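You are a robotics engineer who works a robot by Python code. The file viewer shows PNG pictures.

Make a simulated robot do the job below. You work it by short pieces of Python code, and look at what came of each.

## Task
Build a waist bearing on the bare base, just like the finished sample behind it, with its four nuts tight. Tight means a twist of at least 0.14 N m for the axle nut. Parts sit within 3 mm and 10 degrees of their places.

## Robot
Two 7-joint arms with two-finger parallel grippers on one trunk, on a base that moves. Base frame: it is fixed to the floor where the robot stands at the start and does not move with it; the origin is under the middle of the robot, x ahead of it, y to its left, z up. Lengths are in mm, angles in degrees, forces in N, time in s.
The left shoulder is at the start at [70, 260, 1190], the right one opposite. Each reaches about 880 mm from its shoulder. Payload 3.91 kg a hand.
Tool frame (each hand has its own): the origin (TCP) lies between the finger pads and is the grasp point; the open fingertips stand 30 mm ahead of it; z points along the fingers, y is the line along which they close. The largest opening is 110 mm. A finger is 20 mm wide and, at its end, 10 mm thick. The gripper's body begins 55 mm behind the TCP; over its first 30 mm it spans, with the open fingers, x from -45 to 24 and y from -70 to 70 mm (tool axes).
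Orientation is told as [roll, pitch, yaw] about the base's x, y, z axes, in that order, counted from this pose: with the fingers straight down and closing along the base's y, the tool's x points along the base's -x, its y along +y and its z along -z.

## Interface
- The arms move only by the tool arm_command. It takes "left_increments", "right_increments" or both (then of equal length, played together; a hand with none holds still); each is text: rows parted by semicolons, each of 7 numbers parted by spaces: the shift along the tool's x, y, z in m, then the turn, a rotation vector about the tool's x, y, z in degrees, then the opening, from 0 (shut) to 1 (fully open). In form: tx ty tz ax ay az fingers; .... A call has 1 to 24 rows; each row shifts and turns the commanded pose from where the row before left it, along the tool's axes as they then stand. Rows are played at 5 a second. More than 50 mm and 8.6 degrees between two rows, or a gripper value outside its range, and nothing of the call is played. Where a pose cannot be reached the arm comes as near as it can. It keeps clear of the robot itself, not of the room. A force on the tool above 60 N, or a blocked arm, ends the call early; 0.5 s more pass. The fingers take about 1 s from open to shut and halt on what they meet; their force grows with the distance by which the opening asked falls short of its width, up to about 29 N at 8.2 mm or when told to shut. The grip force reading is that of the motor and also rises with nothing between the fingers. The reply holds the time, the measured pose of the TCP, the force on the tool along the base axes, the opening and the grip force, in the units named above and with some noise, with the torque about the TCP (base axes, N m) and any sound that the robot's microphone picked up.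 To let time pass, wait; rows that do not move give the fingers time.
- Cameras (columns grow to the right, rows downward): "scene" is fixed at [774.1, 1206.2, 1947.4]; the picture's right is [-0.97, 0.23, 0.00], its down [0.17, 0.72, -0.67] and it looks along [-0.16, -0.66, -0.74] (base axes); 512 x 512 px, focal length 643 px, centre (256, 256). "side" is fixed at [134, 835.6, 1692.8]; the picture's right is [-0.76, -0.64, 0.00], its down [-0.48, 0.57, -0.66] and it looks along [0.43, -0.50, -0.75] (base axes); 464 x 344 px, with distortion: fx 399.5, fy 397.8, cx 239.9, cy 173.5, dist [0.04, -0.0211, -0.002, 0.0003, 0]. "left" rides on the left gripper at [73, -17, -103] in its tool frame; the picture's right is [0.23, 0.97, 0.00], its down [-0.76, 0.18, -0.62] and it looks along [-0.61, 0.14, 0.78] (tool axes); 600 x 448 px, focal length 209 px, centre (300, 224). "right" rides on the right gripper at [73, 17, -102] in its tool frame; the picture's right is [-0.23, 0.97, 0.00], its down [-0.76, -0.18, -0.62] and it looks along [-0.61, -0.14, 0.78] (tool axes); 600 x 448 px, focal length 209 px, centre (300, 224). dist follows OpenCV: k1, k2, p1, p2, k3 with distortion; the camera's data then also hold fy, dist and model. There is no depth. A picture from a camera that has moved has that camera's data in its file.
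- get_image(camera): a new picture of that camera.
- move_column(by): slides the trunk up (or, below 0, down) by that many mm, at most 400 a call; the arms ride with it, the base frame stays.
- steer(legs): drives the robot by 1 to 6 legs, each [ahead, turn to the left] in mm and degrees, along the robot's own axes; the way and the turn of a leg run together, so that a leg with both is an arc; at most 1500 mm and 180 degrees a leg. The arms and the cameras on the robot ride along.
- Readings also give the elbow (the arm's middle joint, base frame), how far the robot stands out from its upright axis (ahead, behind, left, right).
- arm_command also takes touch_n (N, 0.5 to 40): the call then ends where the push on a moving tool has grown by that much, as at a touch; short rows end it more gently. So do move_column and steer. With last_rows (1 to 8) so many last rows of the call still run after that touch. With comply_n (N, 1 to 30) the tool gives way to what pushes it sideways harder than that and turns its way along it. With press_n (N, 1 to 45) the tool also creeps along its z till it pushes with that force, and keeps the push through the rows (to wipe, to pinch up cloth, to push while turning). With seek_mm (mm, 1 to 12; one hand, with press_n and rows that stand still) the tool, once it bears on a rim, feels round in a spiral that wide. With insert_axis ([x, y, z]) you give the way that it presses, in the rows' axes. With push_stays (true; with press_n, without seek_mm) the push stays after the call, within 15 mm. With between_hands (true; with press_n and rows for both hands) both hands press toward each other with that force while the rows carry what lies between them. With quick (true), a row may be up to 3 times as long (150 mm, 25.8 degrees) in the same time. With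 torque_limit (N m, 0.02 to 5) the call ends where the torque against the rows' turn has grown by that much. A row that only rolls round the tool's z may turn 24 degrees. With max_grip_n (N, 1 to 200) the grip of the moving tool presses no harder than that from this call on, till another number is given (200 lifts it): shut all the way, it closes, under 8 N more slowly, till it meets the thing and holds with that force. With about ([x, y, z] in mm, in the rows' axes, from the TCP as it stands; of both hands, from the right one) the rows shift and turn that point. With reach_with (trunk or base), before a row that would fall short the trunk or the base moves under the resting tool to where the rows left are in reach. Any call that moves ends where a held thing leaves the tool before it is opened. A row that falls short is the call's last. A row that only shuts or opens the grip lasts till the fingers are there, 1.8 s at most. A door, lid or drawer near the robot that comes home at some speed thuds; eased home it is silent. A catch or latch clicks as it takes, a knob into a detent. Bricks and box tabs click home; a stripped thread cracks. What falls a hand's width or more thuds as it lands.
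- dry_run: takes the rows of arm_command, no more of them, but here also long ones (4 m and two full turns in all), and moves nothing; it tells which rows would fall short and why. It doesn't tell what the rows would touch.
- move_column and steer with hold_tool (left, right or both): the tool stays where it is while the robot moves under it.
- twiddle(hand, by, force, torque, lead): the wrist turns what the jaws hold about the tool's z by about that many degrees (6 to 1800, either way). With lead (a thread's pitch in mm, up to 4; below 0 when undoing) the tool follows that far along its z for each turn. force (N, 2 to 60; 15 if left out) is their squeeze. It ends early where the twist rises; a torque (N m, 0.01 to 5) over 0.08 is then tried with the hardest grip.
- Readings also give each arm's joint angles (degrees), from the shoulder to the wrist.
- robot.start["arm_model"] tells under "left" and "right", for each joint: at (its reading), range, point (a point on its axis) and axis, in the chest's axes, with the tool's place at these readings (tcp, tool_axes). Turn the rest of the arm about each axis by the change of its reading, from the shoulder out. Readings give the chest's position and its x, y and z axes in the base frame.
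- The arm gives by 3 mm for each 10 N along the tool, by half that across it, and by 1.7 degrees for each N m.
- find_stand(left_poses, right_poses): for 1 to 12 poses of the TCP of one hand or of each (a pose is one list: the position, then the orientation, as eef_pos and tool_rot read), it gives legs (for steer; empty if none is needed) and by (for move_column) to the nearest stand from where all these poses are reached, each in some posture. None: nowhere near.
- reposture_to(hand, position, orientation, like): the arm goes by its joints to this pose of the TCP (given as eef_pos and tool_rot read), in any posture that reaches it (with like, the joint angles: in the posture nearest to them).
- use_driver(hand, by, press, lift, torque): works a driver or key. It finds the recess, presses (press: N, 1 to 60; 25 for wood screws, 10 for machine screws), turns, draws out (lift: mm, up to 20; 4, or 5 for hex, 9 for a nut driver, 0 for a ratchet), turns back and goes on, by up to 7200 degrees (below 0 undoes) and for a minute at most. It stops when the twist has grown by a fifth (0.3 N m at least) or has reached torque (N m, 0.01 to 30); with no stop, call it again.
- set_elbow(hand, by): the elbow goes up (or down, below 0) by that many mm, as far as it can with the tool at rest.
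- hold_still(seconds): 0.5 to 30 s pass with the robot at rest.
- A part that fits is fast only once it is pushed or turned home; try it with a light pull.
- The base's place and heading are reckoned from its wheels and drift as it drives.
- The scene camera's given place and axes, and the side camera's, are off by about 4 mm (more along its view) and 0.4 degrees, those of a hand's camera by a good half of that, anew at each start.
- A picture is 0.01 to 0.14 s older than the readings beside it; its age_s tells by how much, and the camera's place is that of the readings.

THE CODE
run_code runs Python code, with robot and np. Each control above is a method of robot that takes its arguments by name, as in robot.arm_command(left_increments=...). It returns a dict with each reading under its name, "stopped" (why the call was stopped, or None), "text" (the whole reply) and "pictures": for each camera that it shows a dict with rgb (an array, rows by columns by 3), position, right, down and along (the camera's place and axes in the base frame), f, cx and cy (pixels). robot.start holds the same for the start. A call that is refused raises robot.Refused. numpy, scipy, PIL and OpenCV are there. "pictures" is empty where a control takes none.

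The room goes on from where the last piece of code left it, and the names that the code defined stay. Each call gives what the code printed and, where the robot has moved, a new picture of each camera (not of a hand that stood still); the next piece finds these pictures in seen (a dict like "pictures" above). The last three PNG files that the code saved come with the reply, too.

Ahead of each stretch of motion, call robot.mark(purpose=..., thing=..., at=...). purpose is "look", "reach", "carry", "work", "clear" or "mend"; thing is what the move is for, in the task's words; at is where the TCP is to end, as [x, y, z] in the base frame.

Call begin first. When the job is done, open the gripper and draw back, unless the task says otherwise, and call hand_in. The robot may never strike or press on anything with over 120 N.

Request:
begin()

```text
The code runs in /workdir/runs/start0.
time_s: 0.0
left_eef_pos: [431.8, 424.8, 1128.9]
left_tool_rot: [0.0, 0.1, 0.1]
left_force: [0.1, -0.4, 1.3]
left_ft_torque: [0.01, -0.04, 0.01]
left_finger_gap: 109.9
left_gripper_force: 0.0
left_joint angles: [-18.9, 141.6, 16.0, 115.2, -55.4, 37.4, 143.7]
left_elbow: [194.3, 489.1, 1463.3]
right_eef_pos: [316.7, -5.5, 1166.9]
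right_tool_rot: [0.1, 0.0, -0.1]
right_force: [0.1, -0.2, 0.5]
right_ft_torque: [-0.02, 0.0, 0.01]
right_finger_gap: 110.1
right_gripper_force: 0.1
right_joint angles: [126.9, 2.6, -76.4, 119.5, -82.0, 38.9, -145.7]
right_elbow: [370.2, -247.1, 1421.8]
trunk travel left (down, up): [-700.0, 240.0]
robot x, y, heading: [0.5, 1.4, -0.1]
stands out: [485.0, 284.0, 570.0, 324.0]
chest position: [-0.6, 0.7, 1189.7]
chest axes: [[1.0, 0.0, -0.0001], [0.0, 1.0, -0.0002], [0.0001, 0.0002, 1.0]]
at 0 s; pictures: scene, right, left, side
```

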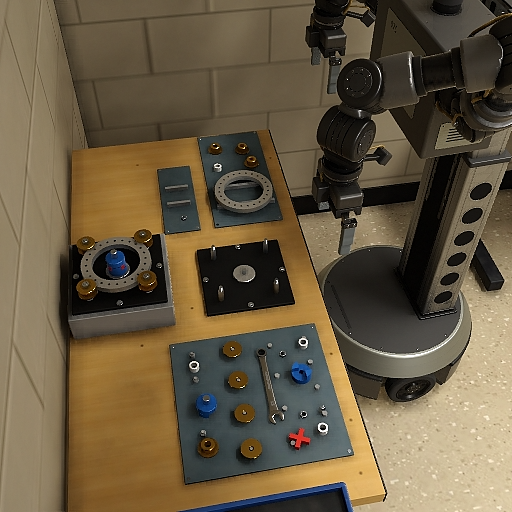

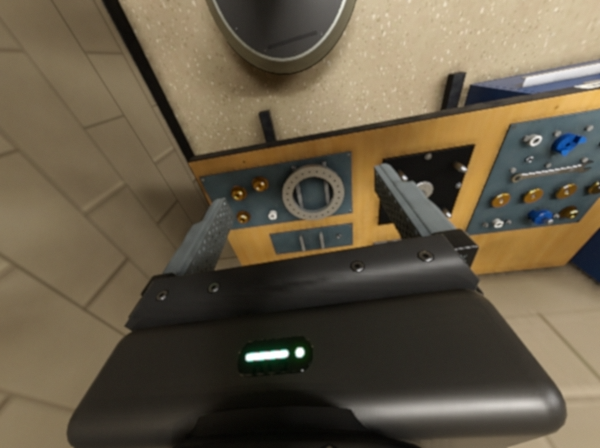

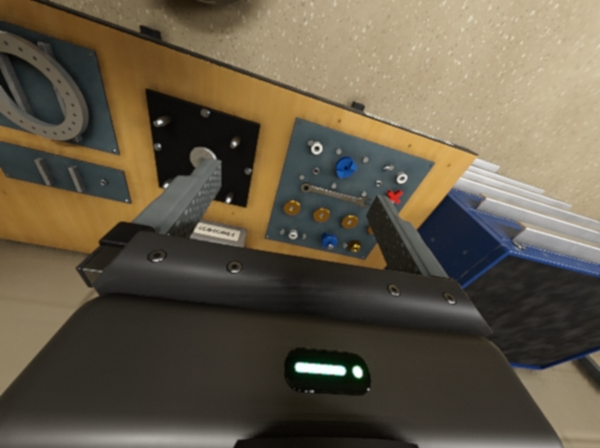

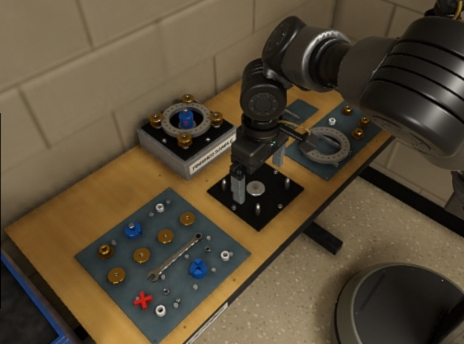

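```python
import numpy as np, cv2, json
from PIL import Image
S=robot.start
print(S.keys())
print(S['text'])
for k,p in S['pictures'].items():
    print(k,{a:(b if a!='rgb' else b.shape) for a,b in p.items()})
print(S['arm_model'])
def crop(p,box,scale,name):
    im=Image.fromarray(p['rgb'] if isinstance(p,dict) else p).crop(box)
    im=im.resize((int(im.width*scale),int(im.height*scale)),Image.BICUBIC); im.save(name)
P=S['pictures']
crop(P['scene'],(55,215,195,345),7,'a.png')
crop(P['scene'],(160,310,370,490),5,'b.png')
crop(P['scene'],(145,125,305,325),5,'c.png')
```

```text
dict_keys(['stopped', 'text', 'time_s', 'left_eef_pos', 'left_tool_rot', 'left_force', 'left_ft_torque', 'left_finger_gap', 'left_gripper_force', 'left_joint angles', 'left_elbow', 'right_eef_pos', 'right_tool_rot', 'right_force', 'right_ft_torque', 'right_finger_gap', 'right_gripper_force', 'right_joint angles', 'right_elbow', 'trunk travel left (down, up)', 'robot x, y, heading', 'stands out', 'chest position', 'chest axes', 'pictures', 'arm_model'])
time_s: 0.0
left_eef_pos: [431.8, 424.8, 1128.9]
left_tool_rot: [0.0, 0.1, 0.1]
left_force: [0.1, -0.4, 1.3]
left_ft_torque: [0.01, -0.04, 0.01]
left_finger_gap: 109.9
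left_gripper_force: 0.0
left_joint angles: [-18.9, 141.6, 16.0, 115.2, -55.4, 37.4, 143.7]
left_elbow: [194.3, 489.1, 1463.3]
right_eef_pos: [316.7, -5.5, 1166.9]
right_tool_rot: [0.1, 0.0, -0.1]
right_force: [0.1, -0.2, 0.5]
right_ft_torque: [-0.02, 0.0, 0.01]
right_finger_gap: 110.1
right_gripper_force: 0.1
right_joint angles: [126.9, 2.6, -76.4, 119.5, -82.0, 38.9, -145.7]
right_elbow: [370.2, -247.1, 1421.8]
trunk travel left (down, up): [-700.0, 240.0]
robot x, y, heading: [0.5, 1.4, -0.1]
stands out: [485.0, 284.0, 570.0, 324.0]
chest position: [-0.6, 0.7, 1189.7]
chest axes: [[1.0, 0.0, -0.0001], [0.0, 1.0, -0.0002], [0.0001, 0.0002, 1.0]]
scene {'position': array([ 774.1, 1206.2, 1947.4]), 'right': array([-0.9725,  0.233 ,  0.    ]), 'down': array([ 0.1721,  0.7185, -0.6739]), 'along': array([-0.157 , -0.6554, -0.7388]), 'f': 642.8, 'cx': 256.0, 'cy': 256.0, 'age_s': 0.089, 'rgb': (512, 512, 3)}
right {'position': array([ 245. ,   11.8, 1270.7]), 'right': array([0.2287, 0.9735, 0.    ]), 'down': array([ 0.7611, -0.1788,  0.6235]), 'along': array([ 0.607 , -0.1425, -0.7818]), 'f': 208.7, 'cx': 300.0, 'cy': 224.0, 'age_s': 0.049, 'rgb': (448, 600, 3)}
left {'position': array([ 358.3,  408. , 1230.7]), 'right': array([-2.261e-01,  9.741e-01, -5.000e-04]), 'down': array([0.7616, 0.1771, 0.6235]), 'along': array([ 0.6074,  0.1405, -0.7819]), 'f': 208.7, 'cx': 300.0, 'cy': 224.0, 'age_s': 0.026, 'rgb': (448, 600, 3)}
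side {'position': array([ 134. ,  835.6, 1692.8]), 'right': array([-0.7643, -0.6449,  0.    ]), 'down': array([-0.4841,  0.5738, -0.6607]), 'along': array([ 0.426 , -0.5049, -0.7507]), 'f': 399.5, 'cx': 239.9, 'cy': 173.5, 'fy': 397.8, 'dist': array([ 0.04  , -0.0211, -0.002 ,  0.0003,  0.    ]), 'model': 'radial', 'age_s': 0.113, 'rgb': (344, 464, 3)}
{'left': {'at': [-18.92, 141.57, 15.97, 115.17, -55.44, 37.37, 143.68], 'range': [[-66.0, 170.0], [-23.0, 147.0], [-147.0, 147.0], [2.0, 144.0], [-84.0, 84.0], [-115.0, 115.0], [-172.0, 172.0]], 'point': [[69.8, 187.6, 0.1], [69.8, 259.9, 0.1], [98.7, 330.5, 84.3], [195.8, 488.4, 276.0], [393.3, 396.4, 190.2], [431.2, 424.3, 128.6], [431.2, 424.3, 73.6]], 'axis': [[0.0, -1.0, -0.0002], [0.946, 0.0001, -0.3241], [-0.2539, -0.6214, -0.7412], [0.0667, 0.7533, -0.6543], [-0.6401, -0.4708, -0.6072], [-0.5925, 0.8056, 0.0], [-0.0001, -0.0001, 1.0]], 'slides': [False, False, False, False, False, False, False], 'tcp': [431.2, 424.3, -61.4], 'tool_axes': [[-1.0, -0.0002, -0.0001], [-0.0002, 1.0, 0.0001], [0.0001, 0.0001, -1.0]]}, 'right': {'at': [126.89, 2.62, -76.38, 119.46, -82.04, 38.88, -145.71], 'range': [[-66.0, 170.0], [-23.0, 147.0], [-147.0, 147.0], [2.0, 144.0], [-84.0, 84.0], [-115.0, 115.0], [-172.0, 172.0]], 'point': [[69.8, -188.0, 0.0], [69.8, -260.4, 0.0], [160.5, -265.6, 68.1], [368.9, -247.6, 233.6], [276.2, -32.6, 228.1], [316.5, -5.2, 167.8], [316.5, -5.2, 112.8]], 'axis': [[0.0, -1.0, -0.0002], [0.6003, 0.0001, -0.7997], [0.7989, -0.0458, 0.5997], [-0.5921, -0.2355, 0.7707], [0.6435, 0.4376, 0.628], [-0.5625, 0.8268, 0.0002], [0.0003, 0.0004, -1.0]], 'slides': [False, False, False, False, False, False, False], 'tcp': [316.5, -5.2, -22.2], 'tool_axes': [[-1.0, 0.0011, -0.0003], [0.0011, 1.0, 0.0004], [0.0003, 0.0004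, -1.0]]}}
at 0 s; pictures: a.png, b.png, c.png
```

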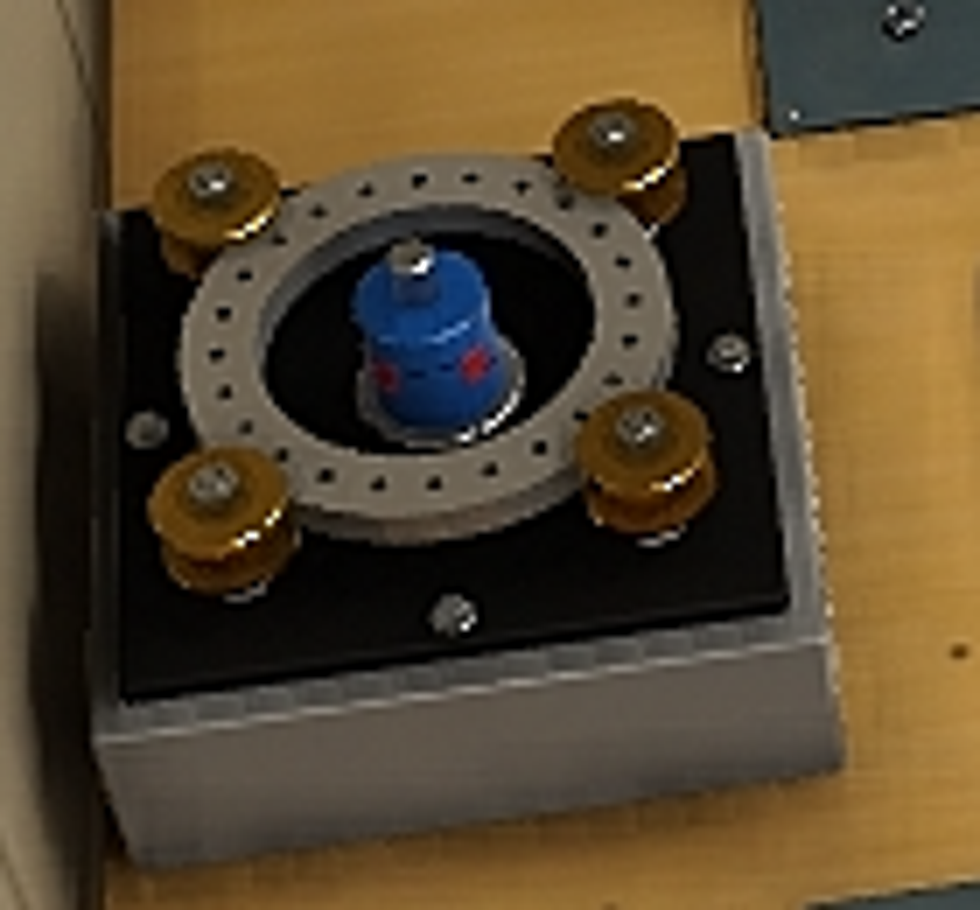

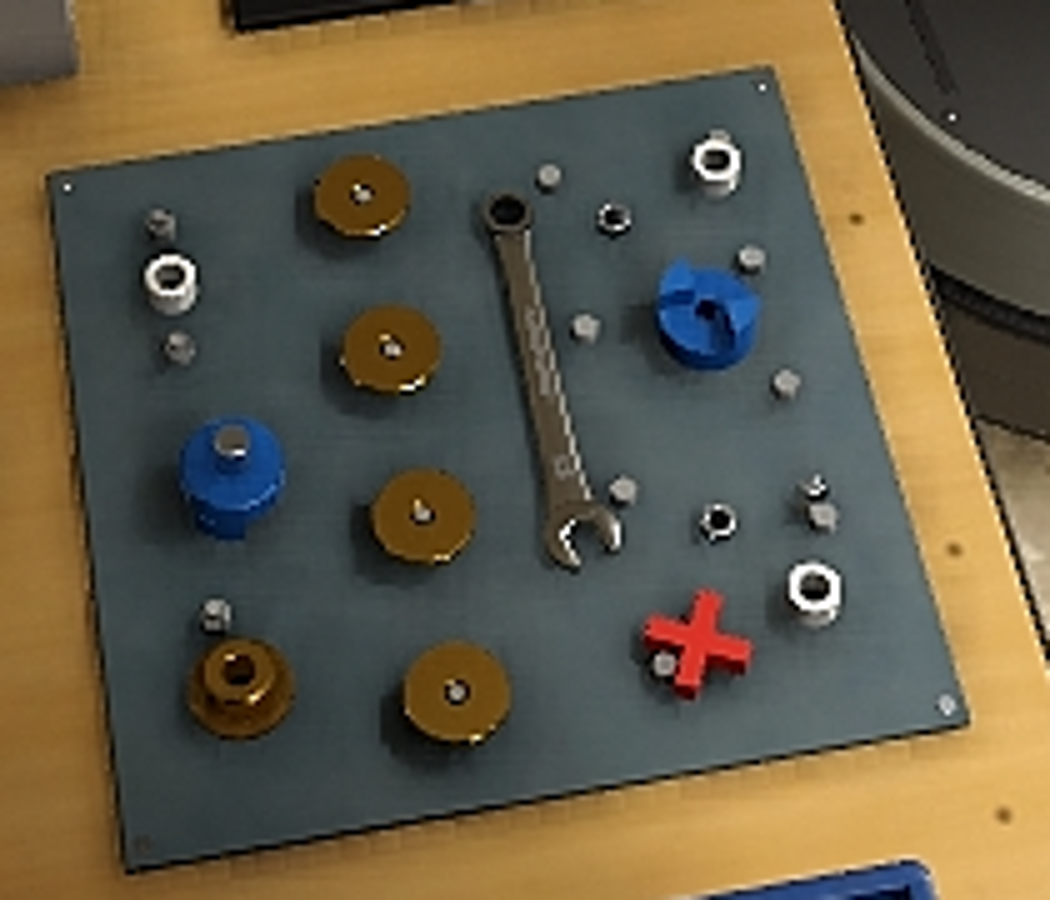

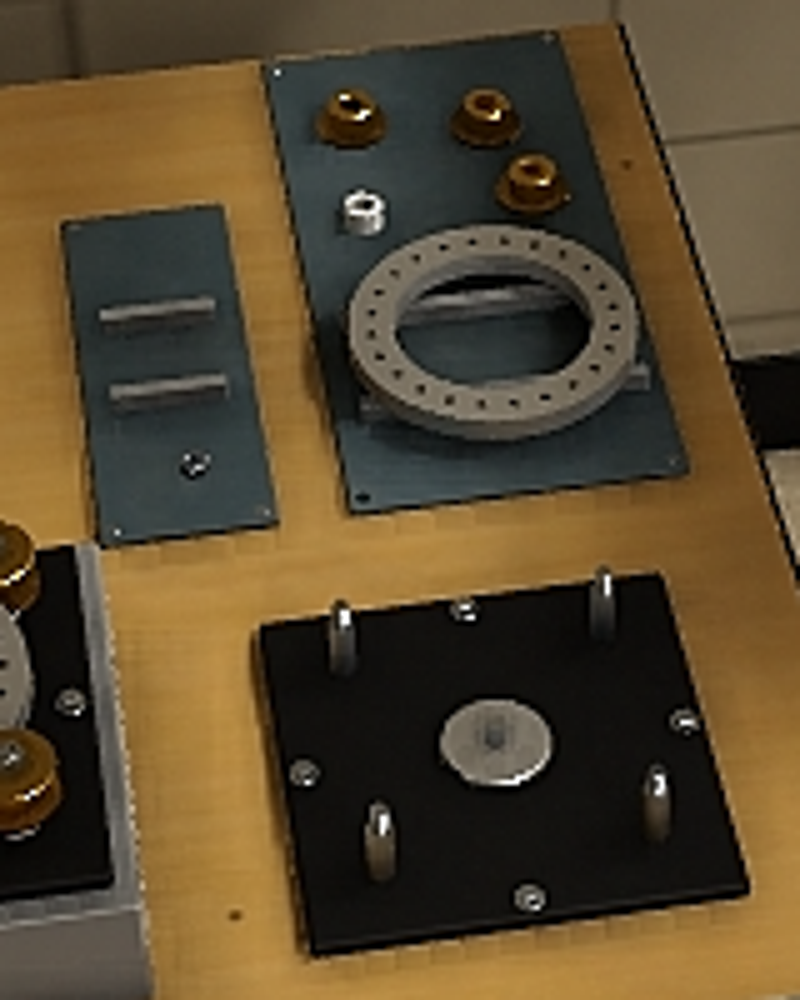

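```python
crop(P['side'],(130,85,250,185),8,'a.png')
crop(P['side'],(65,180,260,344),5.5,'b.png')
crop(P['left'],(255,105,445,275),6,'c.png')
```

```text
at 0 s; pictures: a.png, b.png, c.png
```

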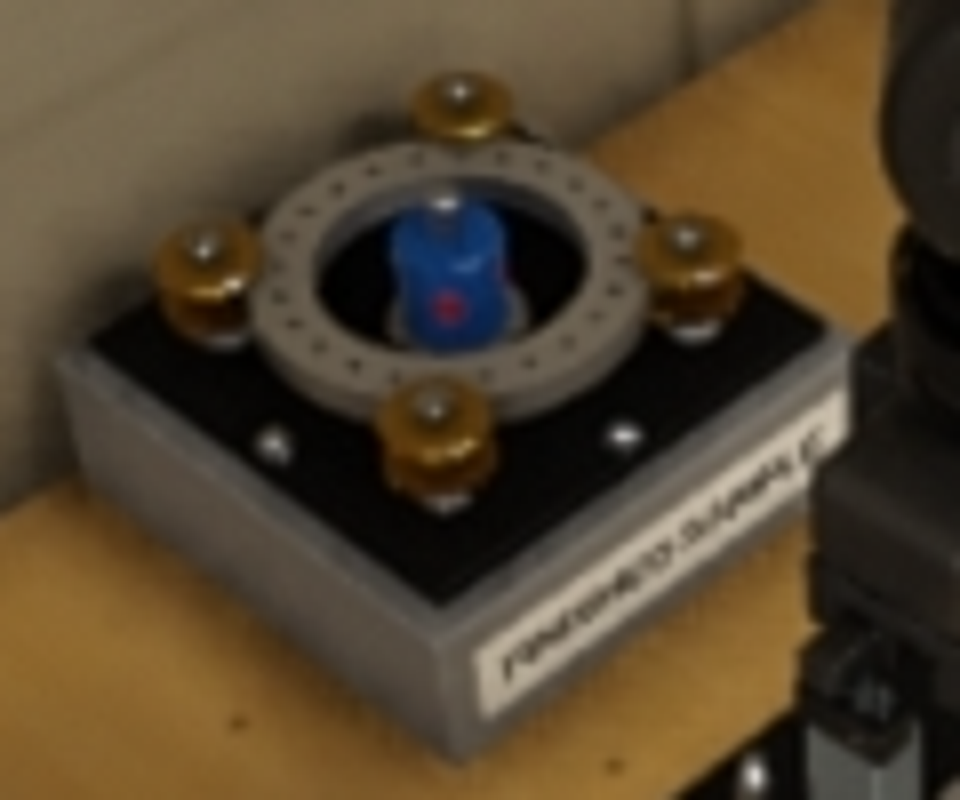

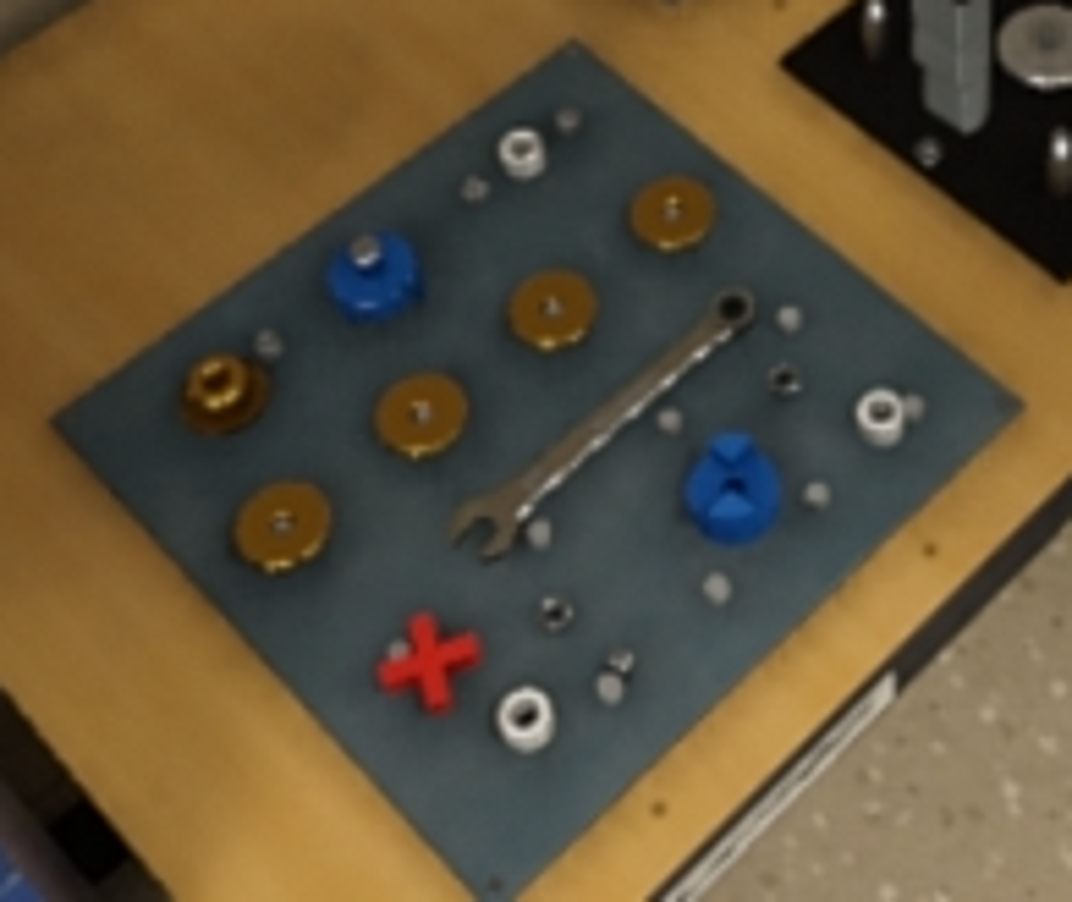

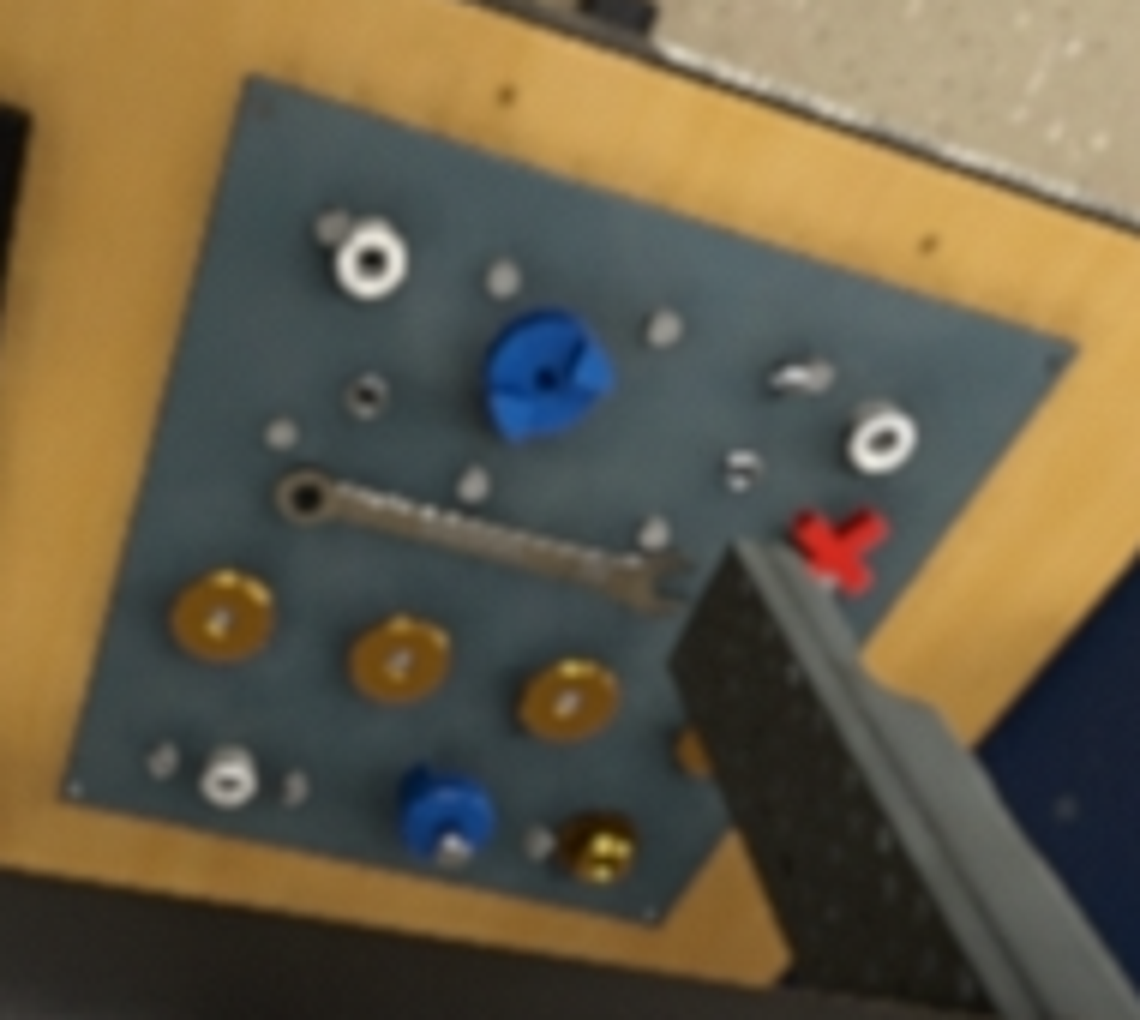

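```python
crop(P['right'],(190,135,370,265),6,'a.png')
crop(P['right'],(370,100,600,260),5,'b.png')
crop(P['left'],(0,20,280,260),4,'c.png')
```

```text
at 0 s; pictures: a.png, b.png, c.png
```

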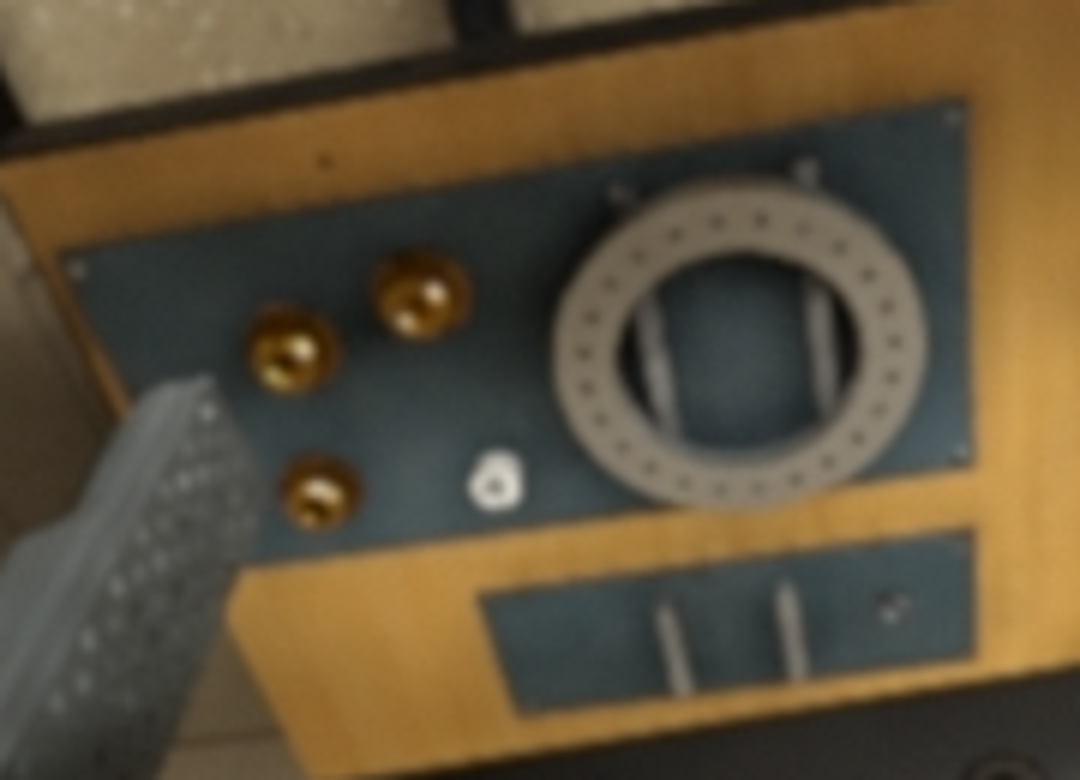

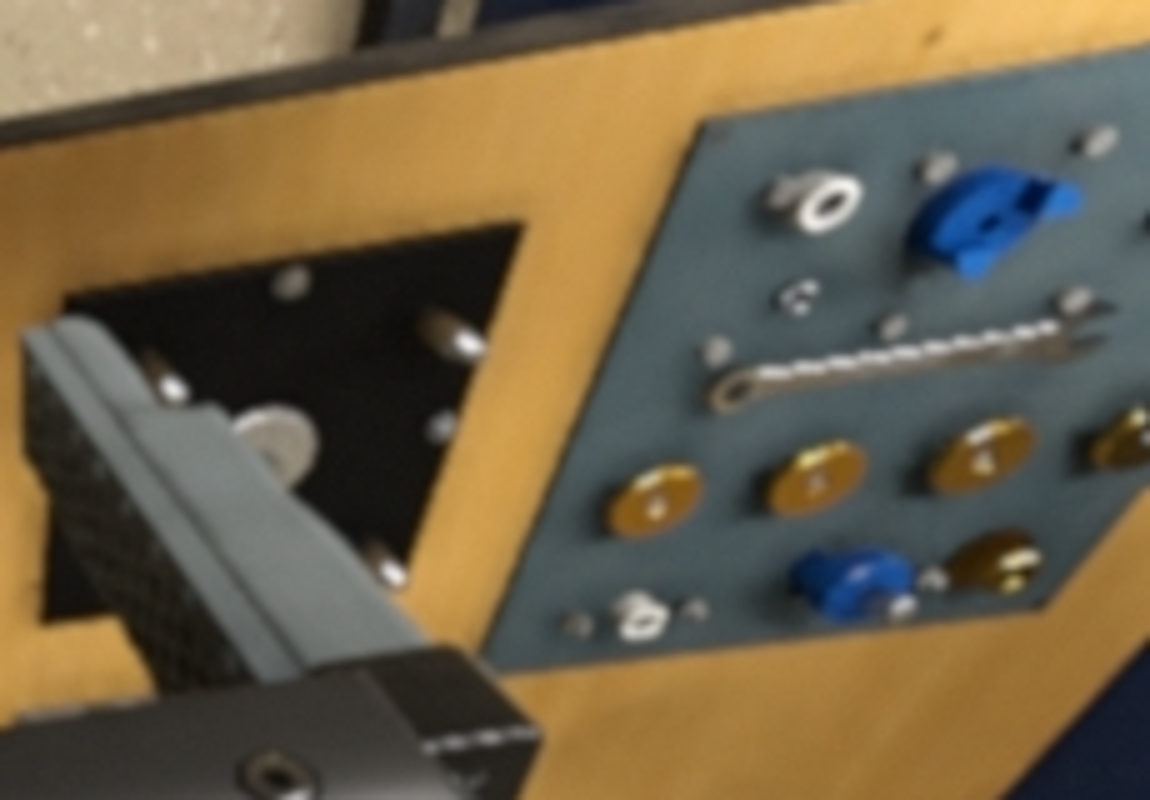

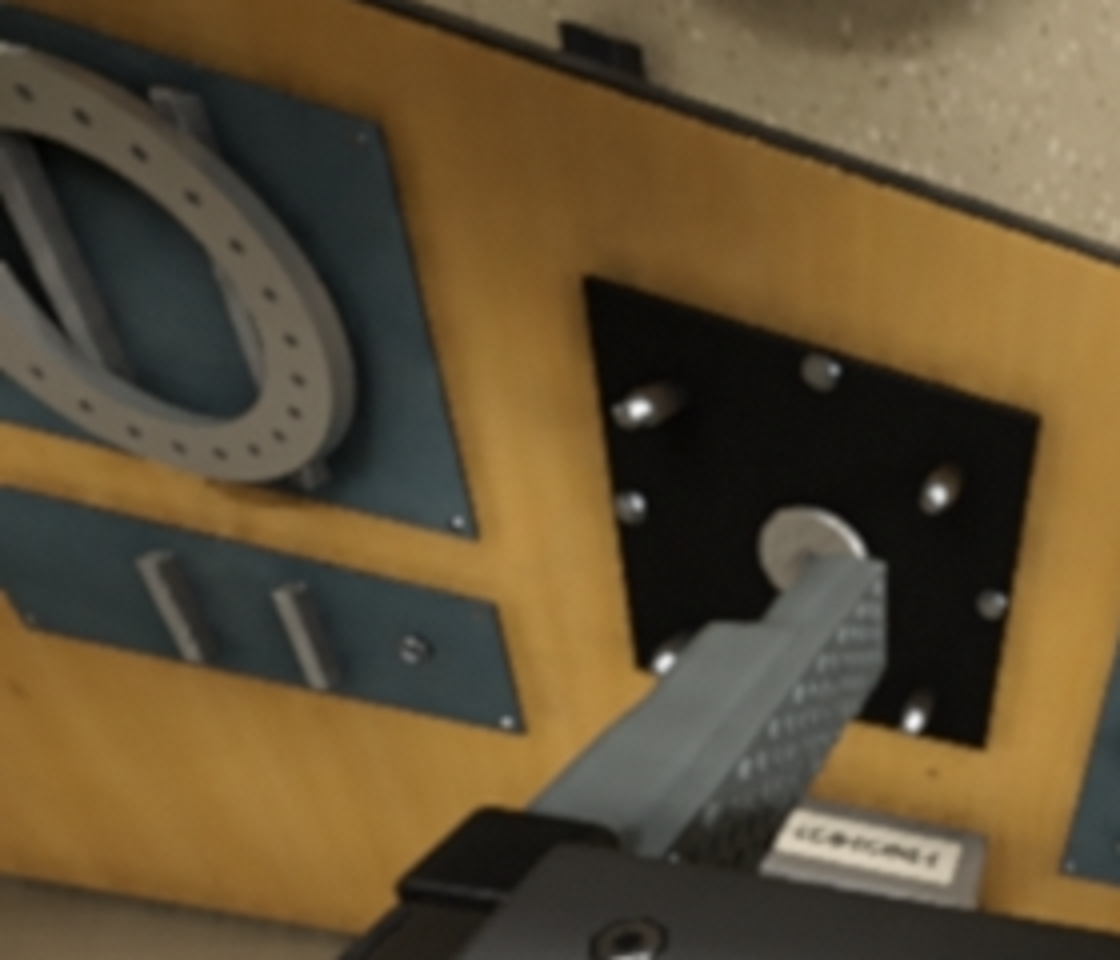

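```python
import time
def avg(cam,n=8):
    acc=None
    for i in range(n):
        r=robot.get_image(camera=cam)
        p=r['pictures'][cam]
        acc=p['rgb'].astype(float) if acc is None else acc+p['rgb']
    q=dict(p); q['f32']=acc/n; q['rgb']=np.clip(acc/n+0.5,0,255).astype(np.uint8)
    return q
t=time.time()
A0={c:avg(c,10) for c in ['scene','side','left','right']}
print(time.time()-t)
def crop(p,box,scale,name,gamma=1.0):
    a=p['rgb'] if isinstance(p,dict) else p
    if gamma!=1: a=(255*(a/255.)**gamma).astype(np.uint8)
    im=Image.fromarray(a).crop(box)
    im=im.resize((int(im.width*scale),int(im.height*scale)),Image.LANCZOS); im.save(name)
crop(A0['scene'],(250,325,350,455),9,'a.png',0.8)
crop(A0['scene'],(175,330,275,470),8,'b.png',0.8)
crop(A0['scene'],(68,222,172,312),11,'c.png',0.7)
```

```text
8.556862592697144
at 0 s; pictures: a.png, b.png, c.png
```

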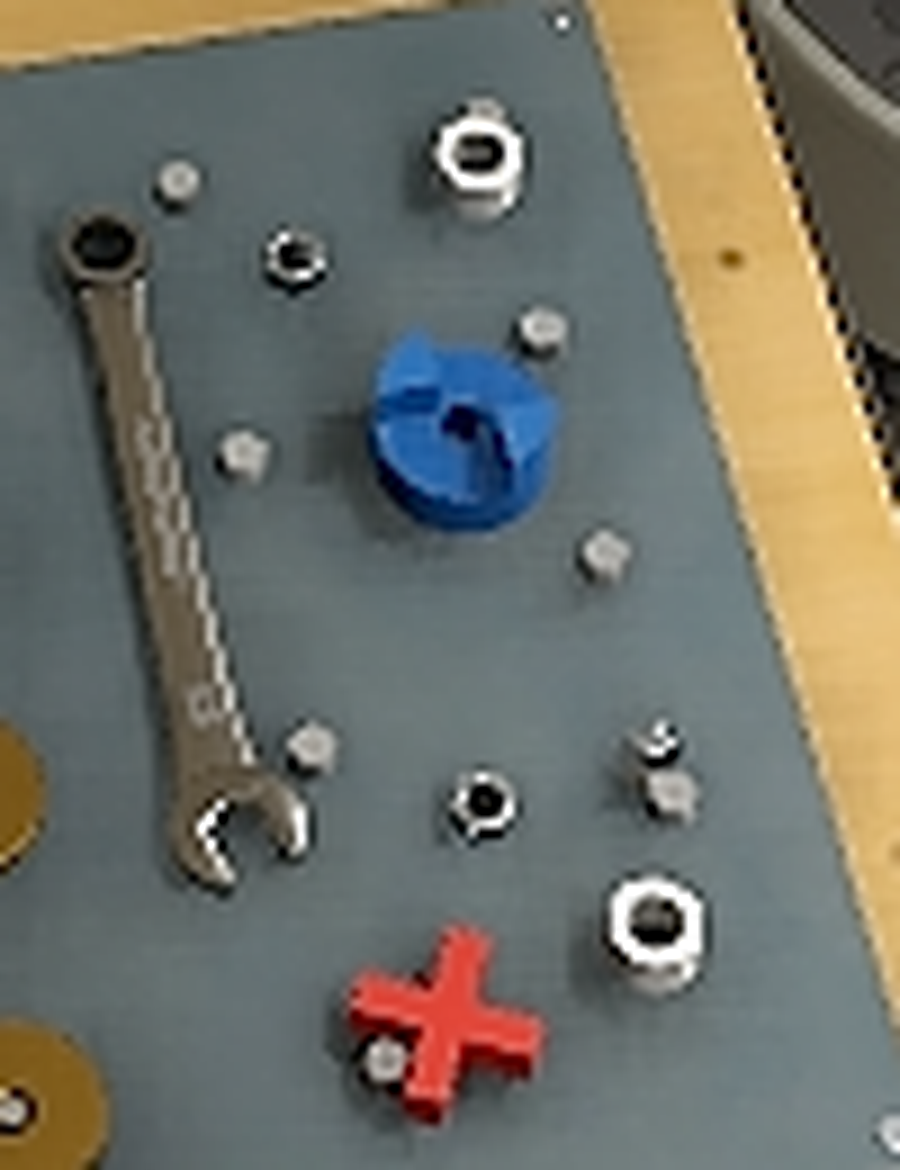

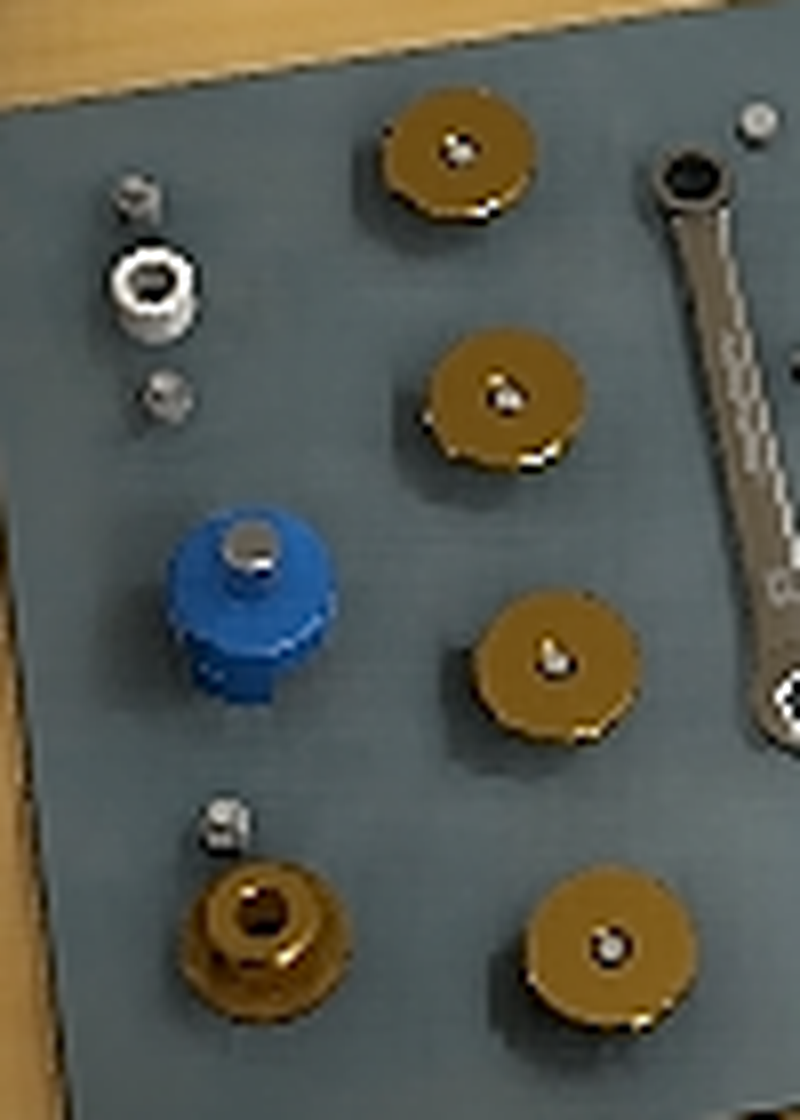

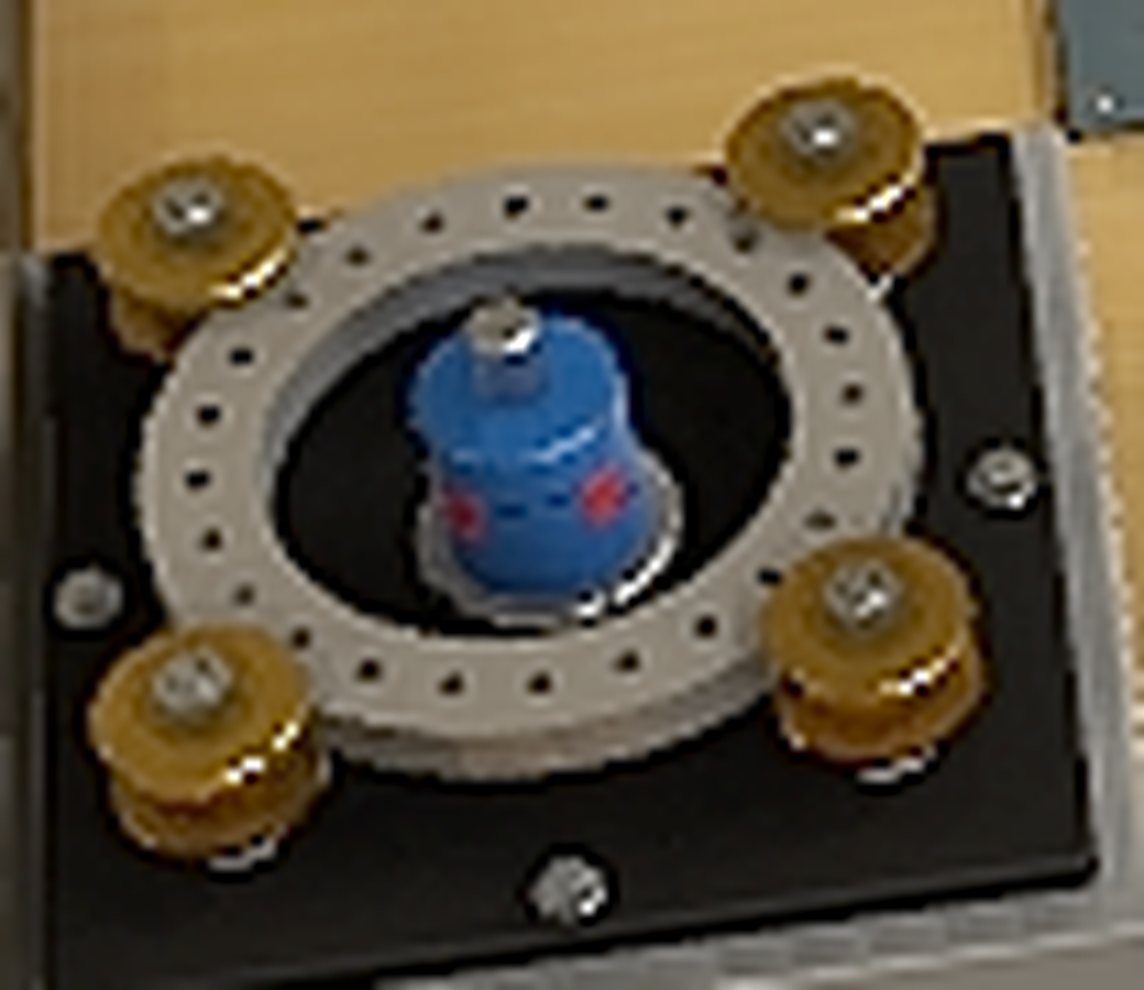

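```python
from scipy.spatial.transform import Rotation as Rot
from scipy.optimize import least_squares
def camR(p): return np.array([p['right'],p['down'],p['along']],float)
def proj(p,X):
    X=np.atleast_2d(np.array(X,float))
    c=(X-np.array(p['position']))@camR(p).T
    x=c[:,0]/c[:,2]; y=c[:,1]/c[:,2]
    if 'dist' in p:
        k1,k2,p1,p2,k3=p['dist']; r2=x*x+y*y
        d=1+k1*r2+k2*r2*r2+k3*r2**3
        x,y=x*d+2*p1*x*y+p2*(r2+2*x*x), y*d+p1*(r2+2*y*y)+2*p2*x*y
    return np.stack([p['f']*x+p['cx'],p.get('fy',p['f'])*y+p['cy']],1)
def ray(p,uv):
    x=(uv[0]-p['cx'])/p['f']; y=(uv[1]-p['cy'])/p.get('fy',p['f'])
    if 'dist' in p:
        k1,k2,p1,p2,k3=p['dist']; x0,y0=x,y
        for i in range(10):
            r2=x*x+y*y; d=1+k1*r2+k2*r2*r2+k3*r2**3
            x,y=(x0-2*p1*x*y-p2*(r2+2*x*x))/d,(y0-p1*(r2+2*y*y)-2*p2*x*y)/d
    d=camR(p).T@np.array([x,y,1.]); return np.array(p['position'],float),d/np.linalg.norm(d)
def onz(p,uv,z):
    o,d=ray(p,uv); return o+d*(z-o[2])/d[2]
def tri(obs):
    A=np.zeros((3,3));b=np.zeros(3)
    for p,uv in obs:
        o,d=ray(p,uv); M=np.eye(3)-np.outer(d,d); A+=M;b+=M@o
    X=np.linalg.solve(A,b)
    return X,[np.round(proj(p,X)[0]-uv,1).tolist() for p,uv in obs]
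np.set_printoptions(precision=1,suppress=True,linewidth=150)
def U(x,y,x0,y0,s): return np.array([x0+x/s,y0+y/s])
sc,sd,lf,rt=[A0[c] for c in ['scene','side','left','right']]
sb=lambda x,y:U(x,y,160,310,5); scc=lambda x,y:U(x,y,145,125,5); sa=lambda x,y:U(x,y,55,215,7)
db=lambda x,y:U(x,y,65,180,5.5); da=lambda x,y:U(x,y,130,85,8)
lc=lambda x,y:U(x,y,255,105,6); lc2=lambda x,y:U(x,y,0,20,4)
ra=lambda x,y:U(x,y,190,135,6); rb=lambda x,y:U(x,y,370,100,5)
OB={
'matL_near_r':[('scene',sb(770,66)),('side',db(1025,405)),('left',lc(249,72)),('right',rb(702,120))],
'matL_far_r':[('scene',sb(46,173)),('side',db(575,38)),('left',lc(58,800))],
'matL_far_l':[('scene',sb(126,870)),('side',db(50,421)),('left',lc(660,928)),('right',rb(1045,607))],
'matL_near_l':[('scene',sb(970,720)),('left',lc(1079,346))],
'up1':[('scene',sb(362,194)),('side',db(673,210)),('left',lc(220,620)),('right',rb(657,503))],
'up2':[('scene',sb(391,348)),('side',db(552,307)),('left',lc(400,662)),('right',rb(817,481))],
'up3':[('scene',sb(423,514)),('side',db(421,412)),('left',lc(568,702)),('right',rb(984,459))],
'up4':[('scene',sb(456,692)),('side',db(282,523))],
'sp1':[('scene',sb(716,160)),('side',db(881,411)),('left',lc(372,260)),('right',rb(829,205))],
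'sp2':[('scene',sb(814,587)),('side',db(526,713)),('left',lc(882,441))],
'sp3':[('scene',sb(170,276)),('side',db(521,148)),('left',lc(229,782)),('right',rb(643,622))],
'sp4':[('scene',scc(364,205)),('right',ra(496,485))],
'nut1':[('scene',sb(614,216)),('side',db(785,379)),('left',lc(367,395)),('right',rb(799,297))],
'nut2':[('scene',sb(718,521)),('side',db(555,611)),('left',lc(741,470))],
'nut3':[('scene',scc(195,463)),('left',lc2(413,648)),('right',ra(892,606))],
'ringend':[('scene',sb(508,211)),('side',db(733,308)),('left',lc(307,496)),('right',rb(735,392))],
'hubB_shaft':[('scene',sb(231,441)),('side',db(366,249)),('left',lc(453,848)),('right',rb(900,605))],
'hubA_hole':[('scene',sb(706,311)),('side',db(735,486)),('left',lc(548,376)),('right',rb(992,220))],
'spider':[('scene',sb(697,640)),('side',db(430,660))],
'lo1':[('scene',sb(238,668)),('side',db(215,377)),('left',lc(604,857)),('right',rb(1018,568))],
'lo2':[('scene',scc(534,169)),('right',ra(415,305))],
'lo3':[('scene',scc(485,103)),('right',ra(286,360))],
'lo4':[('scene',scc(351,104)),('right',ra(316,505))],
'odd':[('scene',sb(815,486)),('side',db(621,660)),('left',lc(790,375))],
'peg1':[('scene',sb(548,176)),('side',db(789,317)),('left',lc(282,434)),('right',rb(717,351))],
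'peg2':[('scene',sb(585,326)),('side',db(669,419)),('left',lc(474,486)),('right',rb(893,326))],
'peg3':[('scene',sb(623,489)),('side',db(539,532)),('left',lc(655,533)),('right',rb(1076,301))],
'peg4':[('scene',sb(751,258)),('side',db(817,493)),('left',lc(503,277)),('right',rb(938,166))],
'peg5':[('scene',sb(786,382)),('side',db(716,587)),('left',lc(664,328)),('right',rb(1098,141))],
'peg6':[('scene',sb(822,514)),('side',db(611,686)),('left',lc(818,376))],
'peg7':[('scene',sb(160,222)),('side',db(568,118)),('left',lc(163,762)),('right',rb(578,624))],
'peg8':[('scene',sb(179,347)),('side',db(475,189)),('left',lc(294,788)),('right',rb(693,609))],
'peg9':[('scene',sb(216,613)),('side',db(268,344)),('left',lc(540,843)),('right',rb(931,579))],
'base_nr':[('scene',scc(661,573)),('left',lc2(585,274)),('right',rb(65,297))],
'base_nl':[('scene',scc(750,886)),('left',lc2(1041,417)),('right',rb(524,224))],
'base_fl':[('scene',scc(312,948)),('left',lc2(987,746)),('side',db(781,63))],
'scr_n':[('scene',scc(684,720)),('left',lc2(821,372)),('right',rb(290,282))],
'scr_l':[('scene',scc(530,897)),('left',lc2(991,604)),('right',rb(442,427)),('side',db(929,151))],
'scr_r':[('scene',scc(465,608)),('left',lc2(630,506))],
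'st_nl':[('scene',scc(657,772)),('left',lc2(935,497)),('right',rb(473,346))],
'st_nr':[('scene',scc(603,573)),('left',lc2(626,412))],
'st_fl':[('scene',scc(379,808)),('left',lc2(912,724)),('right',rb(397,577))],
'matR_nl':[('scene',scc(690,470)),('left',lc2(378,122)),('right',ra(969,99))],
'matR_fl':[('scene',scc(350,513)),('left',lc2(478,540)),('right',ra(973,466))],
'matR_nr':[('scene',scc(558,29)),('right',ra(56,251))],
'matS_nl':[('scene',scc(279,522)),('left',lc2(495,603)),('right',ra(975,530))],
'matS_fl':[('scene',scc(101,547)),('left',lc2(525,733)),('right',ra(975,655))],
'matS_nr':[('scene',scc(222,205)),('right',ra(478,596))],
'S_nl':[('scene',sa(640,425)),('side',da(435,405))],
'S_fl':[('scene',sa(212,483)),('side',da(205,245))],
'S_nr':[('scene',sa(614,131)),('side',da(686,236))],
'S_fr':[('scene',sa(210,181)),('side',da(460,90))],
'S_shaft':[('scene',sa(412,257)),('side',da(444,202))],
'S_scr_n':[('scene',sa(728,353)),('side',da(623,435))],
'S_scr_l':[('scene',sa(453,614)),('side',da(273,444))],
}
for k,o in OB.items():
    X,e=tri([(A0[c],uv) for c,uv in o]); print(k,X,e)
```

```text
matL_near_r [448.9 417.9 796.8] [[2.1, 2.2], [-0.2, -2.0], [-2.1, 1.6], [1.0, -1.8]]
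matL_far_r [769.1 399.4 796.3] [[1.5, 2.3], [0.2, -1.6], [-0.5, 0.0]]
matL_far_l [785.6 710.1 796.9] [[1.4, 2.6], [0.4, -2.4], [-0.6, -0.4], [0.9, -0.5]]
matL_near_l [466.2 725.1 802.4] [[1.5, 0.2], [-1.3, 1.0]]
up1 [641.9 451.3 812.4] [[1.1, 2.0], [0.2, -1.9], [-0.6, 0.3], [0.3, -0.8]]
up2 [646.1 527.2 812. ] [[1.2, 2.2], [0.1, -1.9], [-1.1, 0.3], [0.9, -1.0]]
up3 [650.1 602.9 812. ] [[1.1, 2.3], [0.3, -2.2], [-1.0, 0.3], [1.2, -1.2]]
up4 [653.7 677.1 810.7] [[1.5, 2.3], [0.8, -2.1]]
sp1 [491.2 469.9 812.7] [[1.6, 2.0], [-0.2, -2.0], [-1.7, 1.2], [1.2, -2.0]]
sp2 [508.8 668.6 813.9] [[2.5, 1.9], [-0.1, -2.2], [-0.8, -0.0]]
sp3 [727.5 472.6 811.6] [[1.2, 2.3], [0.2, -2.0], [-0.7, 0.3], [0.4, -0.9]]
sp4 [ 556.2 -138.9  817.5] [[0.9, 1.0], [-0.6, 1.2]]
nut1 [539.4 482.7 805.3] [[1.5, 2.1], [-0.1, -2.0], [-1.4, 0.6], [1.0, -1.4]]
nut2 [535.4 628.9 805.4] [[2.2, 1.9], [0.2, -1.8], [-0.8, 0.3]]
nut3 [675.6  26.4 806.4] [[1.4, 0.7], [0.3, 1.9], [-0.9, -0.0]]
ringend [583.3 471.1 807.5] [[1.2, 2.2], [-0.0, -1.9], [-1.4, 0.7], [1.1, -1.6]]
hubB_shaft [717.7 570.9 840.5] [[1.6, 2.5], [0.4, -1.6], [-0.9, 0.3], [0.5, -0.2]]
hubA_hole [515.3 540.5 813.3] [[2.0, 1.9], [-0.4, -1.8], [-1.9, 0.8], [1.2, -1.4]]
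spider [558.8 675.9 806. ] [[1.6, 2.3], [0.8, -2.3]]
lo1 [731.1 652.2 815.7] [[1.9, 2.8], [0.9, -1.6], [-0.8, 0.6], [0.4, -0.1]]
lo2 [ 460.1 -141.3  822.6] [[1.1, 0.9], [-0.6, 1.5]]
lo3 [ 473.1 -203.5  821.8] [[1.2, 1.2], [-0.8, 1.8]]
lo4 [ 546.8 -221.6  820.8] [[1.0, 1.2], [-0.8, 1.5]]
odd [495.3 626.5 811. ] [[2.2, 2.1], [0.5, -2.0], [-0.7, 0.5]]
peg1 [561.1 456.6 804.8] [[1.6, 2.2], [-0.1, -2.0], [-1.2, 0.5], [0.6, -1.0]]
peg2 [565.2 531.9 805.5] [[1.5, 2.2], [-0.0, -2.0], [-1.5, 0.4], [1.3, -1.3]]
peg3 [569.4 607.4 805.4] [[1.6, 2.3], [0.0, -2.4], [-1.5, 0.7], [1.7, -1.9]]
peg4 [488.6 515.8 804.9] [[1.8, 2.1], [-0.1, -2.0], [-1.8, 1.0], [1.4, -1.7]]
peg5 [492.2 576.2 805.1] [[1.7, 2.3], [-0.1, -2.4], [-1.9, 0.6], [2.1, -1.9]]
peg6 [493.9 636.9 807.1] [[3.0, 2.0], [-0.3, -2.3], [-1.2, 0.0]]
peg7 [726.7 442.2 806.5] [[1.2, 2.4], [0.2, -2.0], [-0.7, 0.3], [0.3, -0.7]]
peg8 [729.5 502.7 806. ] [[1.1, 2.1], [0.1, -1.8], [-0.9, 0.3], [0.5, -0.9]]
peg9 [735.8 623.2 806.6] [[1.3, 2.7], [0.3, -2.3], [-1.1, 0.1], [1.2, -0.9]]
base_nr [464.5 154.9 803.6] [[1.6, 1.0], [-1.7, 3.1], [-0.3, -0.8]]
base_nl [476.5 352.8 803.3] [[1.1, 1.0], [-2.3, 2.1], [0.8, -1.2]]
base_fl [673.9 341.3 796.2] [[1.9, 2.9], [-1.1, 0.6], [0.4, -1.6]]
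scr_n [479.5 253.3 806.8] [[1.6, 1.1], [-2.1, 2.4], [0.0, -0.7]]
scr_l [574.7 339.  803.6] [[1.4, 2.0], [-0.9, 0.9], [0.1, -1.2], [0.0, -1.9]]
scr_r [564.7 152.5 799.6] [[0.9, 1.4], [-2.0, 0.8]]
st_nl [509.1 314.3 845.6] [[1.8, 1.6], [-2.6, 1.8], [0.1, -0.0]]
st_nr [503.  182.1 839.8] [[0.9, 1.3], [-2.2, 0.9]]
st_fl [634.7 306.7 846.1] [[1.8, 1.9], [-1.9, 1.3], [-0.3, 0.3]]
matR_nl [430.   85.8 801.7] [[1.9, 0.8], [-0.8, 4.7], [-0.6, -0.9]]
matR_fl [604.5  73.5 799. ] [[1.6, 0.9], [-0.3, 2.2], [-0.8, -0.0]]
matR_nr [ 412.4 -280.6  806.3] [[1.2, 1.2], [-0.9, 1.9]]
matS_nl [641.1  71.8 799.5] [[1.4, 0.9], [-0.6, 2.2], [-0.7, -0.4]]
matS_fl [730.3  65.1 796.6] [[1.4, 0.8], [0.1, 1.3], [-0.8, 0.2]]
matS_nr [ 629.8 -173.8  803.1] [[0.9, 1.1], [-0.6, 1.2]]
S_nl [792.2 297.5 914.2] [[0.9, 2.3], [0.6, -1.7]]
S_fl [918.8 291.7 915.1] [[0.9, 2.5], [0.6, -1.8]]
S_nr [785.5 172.7 915.1] [[0.7, 2.2], [0.6, -1.6]]
S_fr [912.4 164.8 914.9] [[0.7, 2.2], [0.5, -1.6]]
S_shaft [851.5 231.2 933.5] [[0.8, 2.4], [0.6, -1.8]]
S_scr_n [762.2 236.  872.3] [[0.7, 2.0], [0.5, -1.5]]
S_scr_l [856.9 323.1 873.4] [[0.9, 2.3], [0.6, -1.6]]
at 0 s; pictures: none, as the robot has not moved
```

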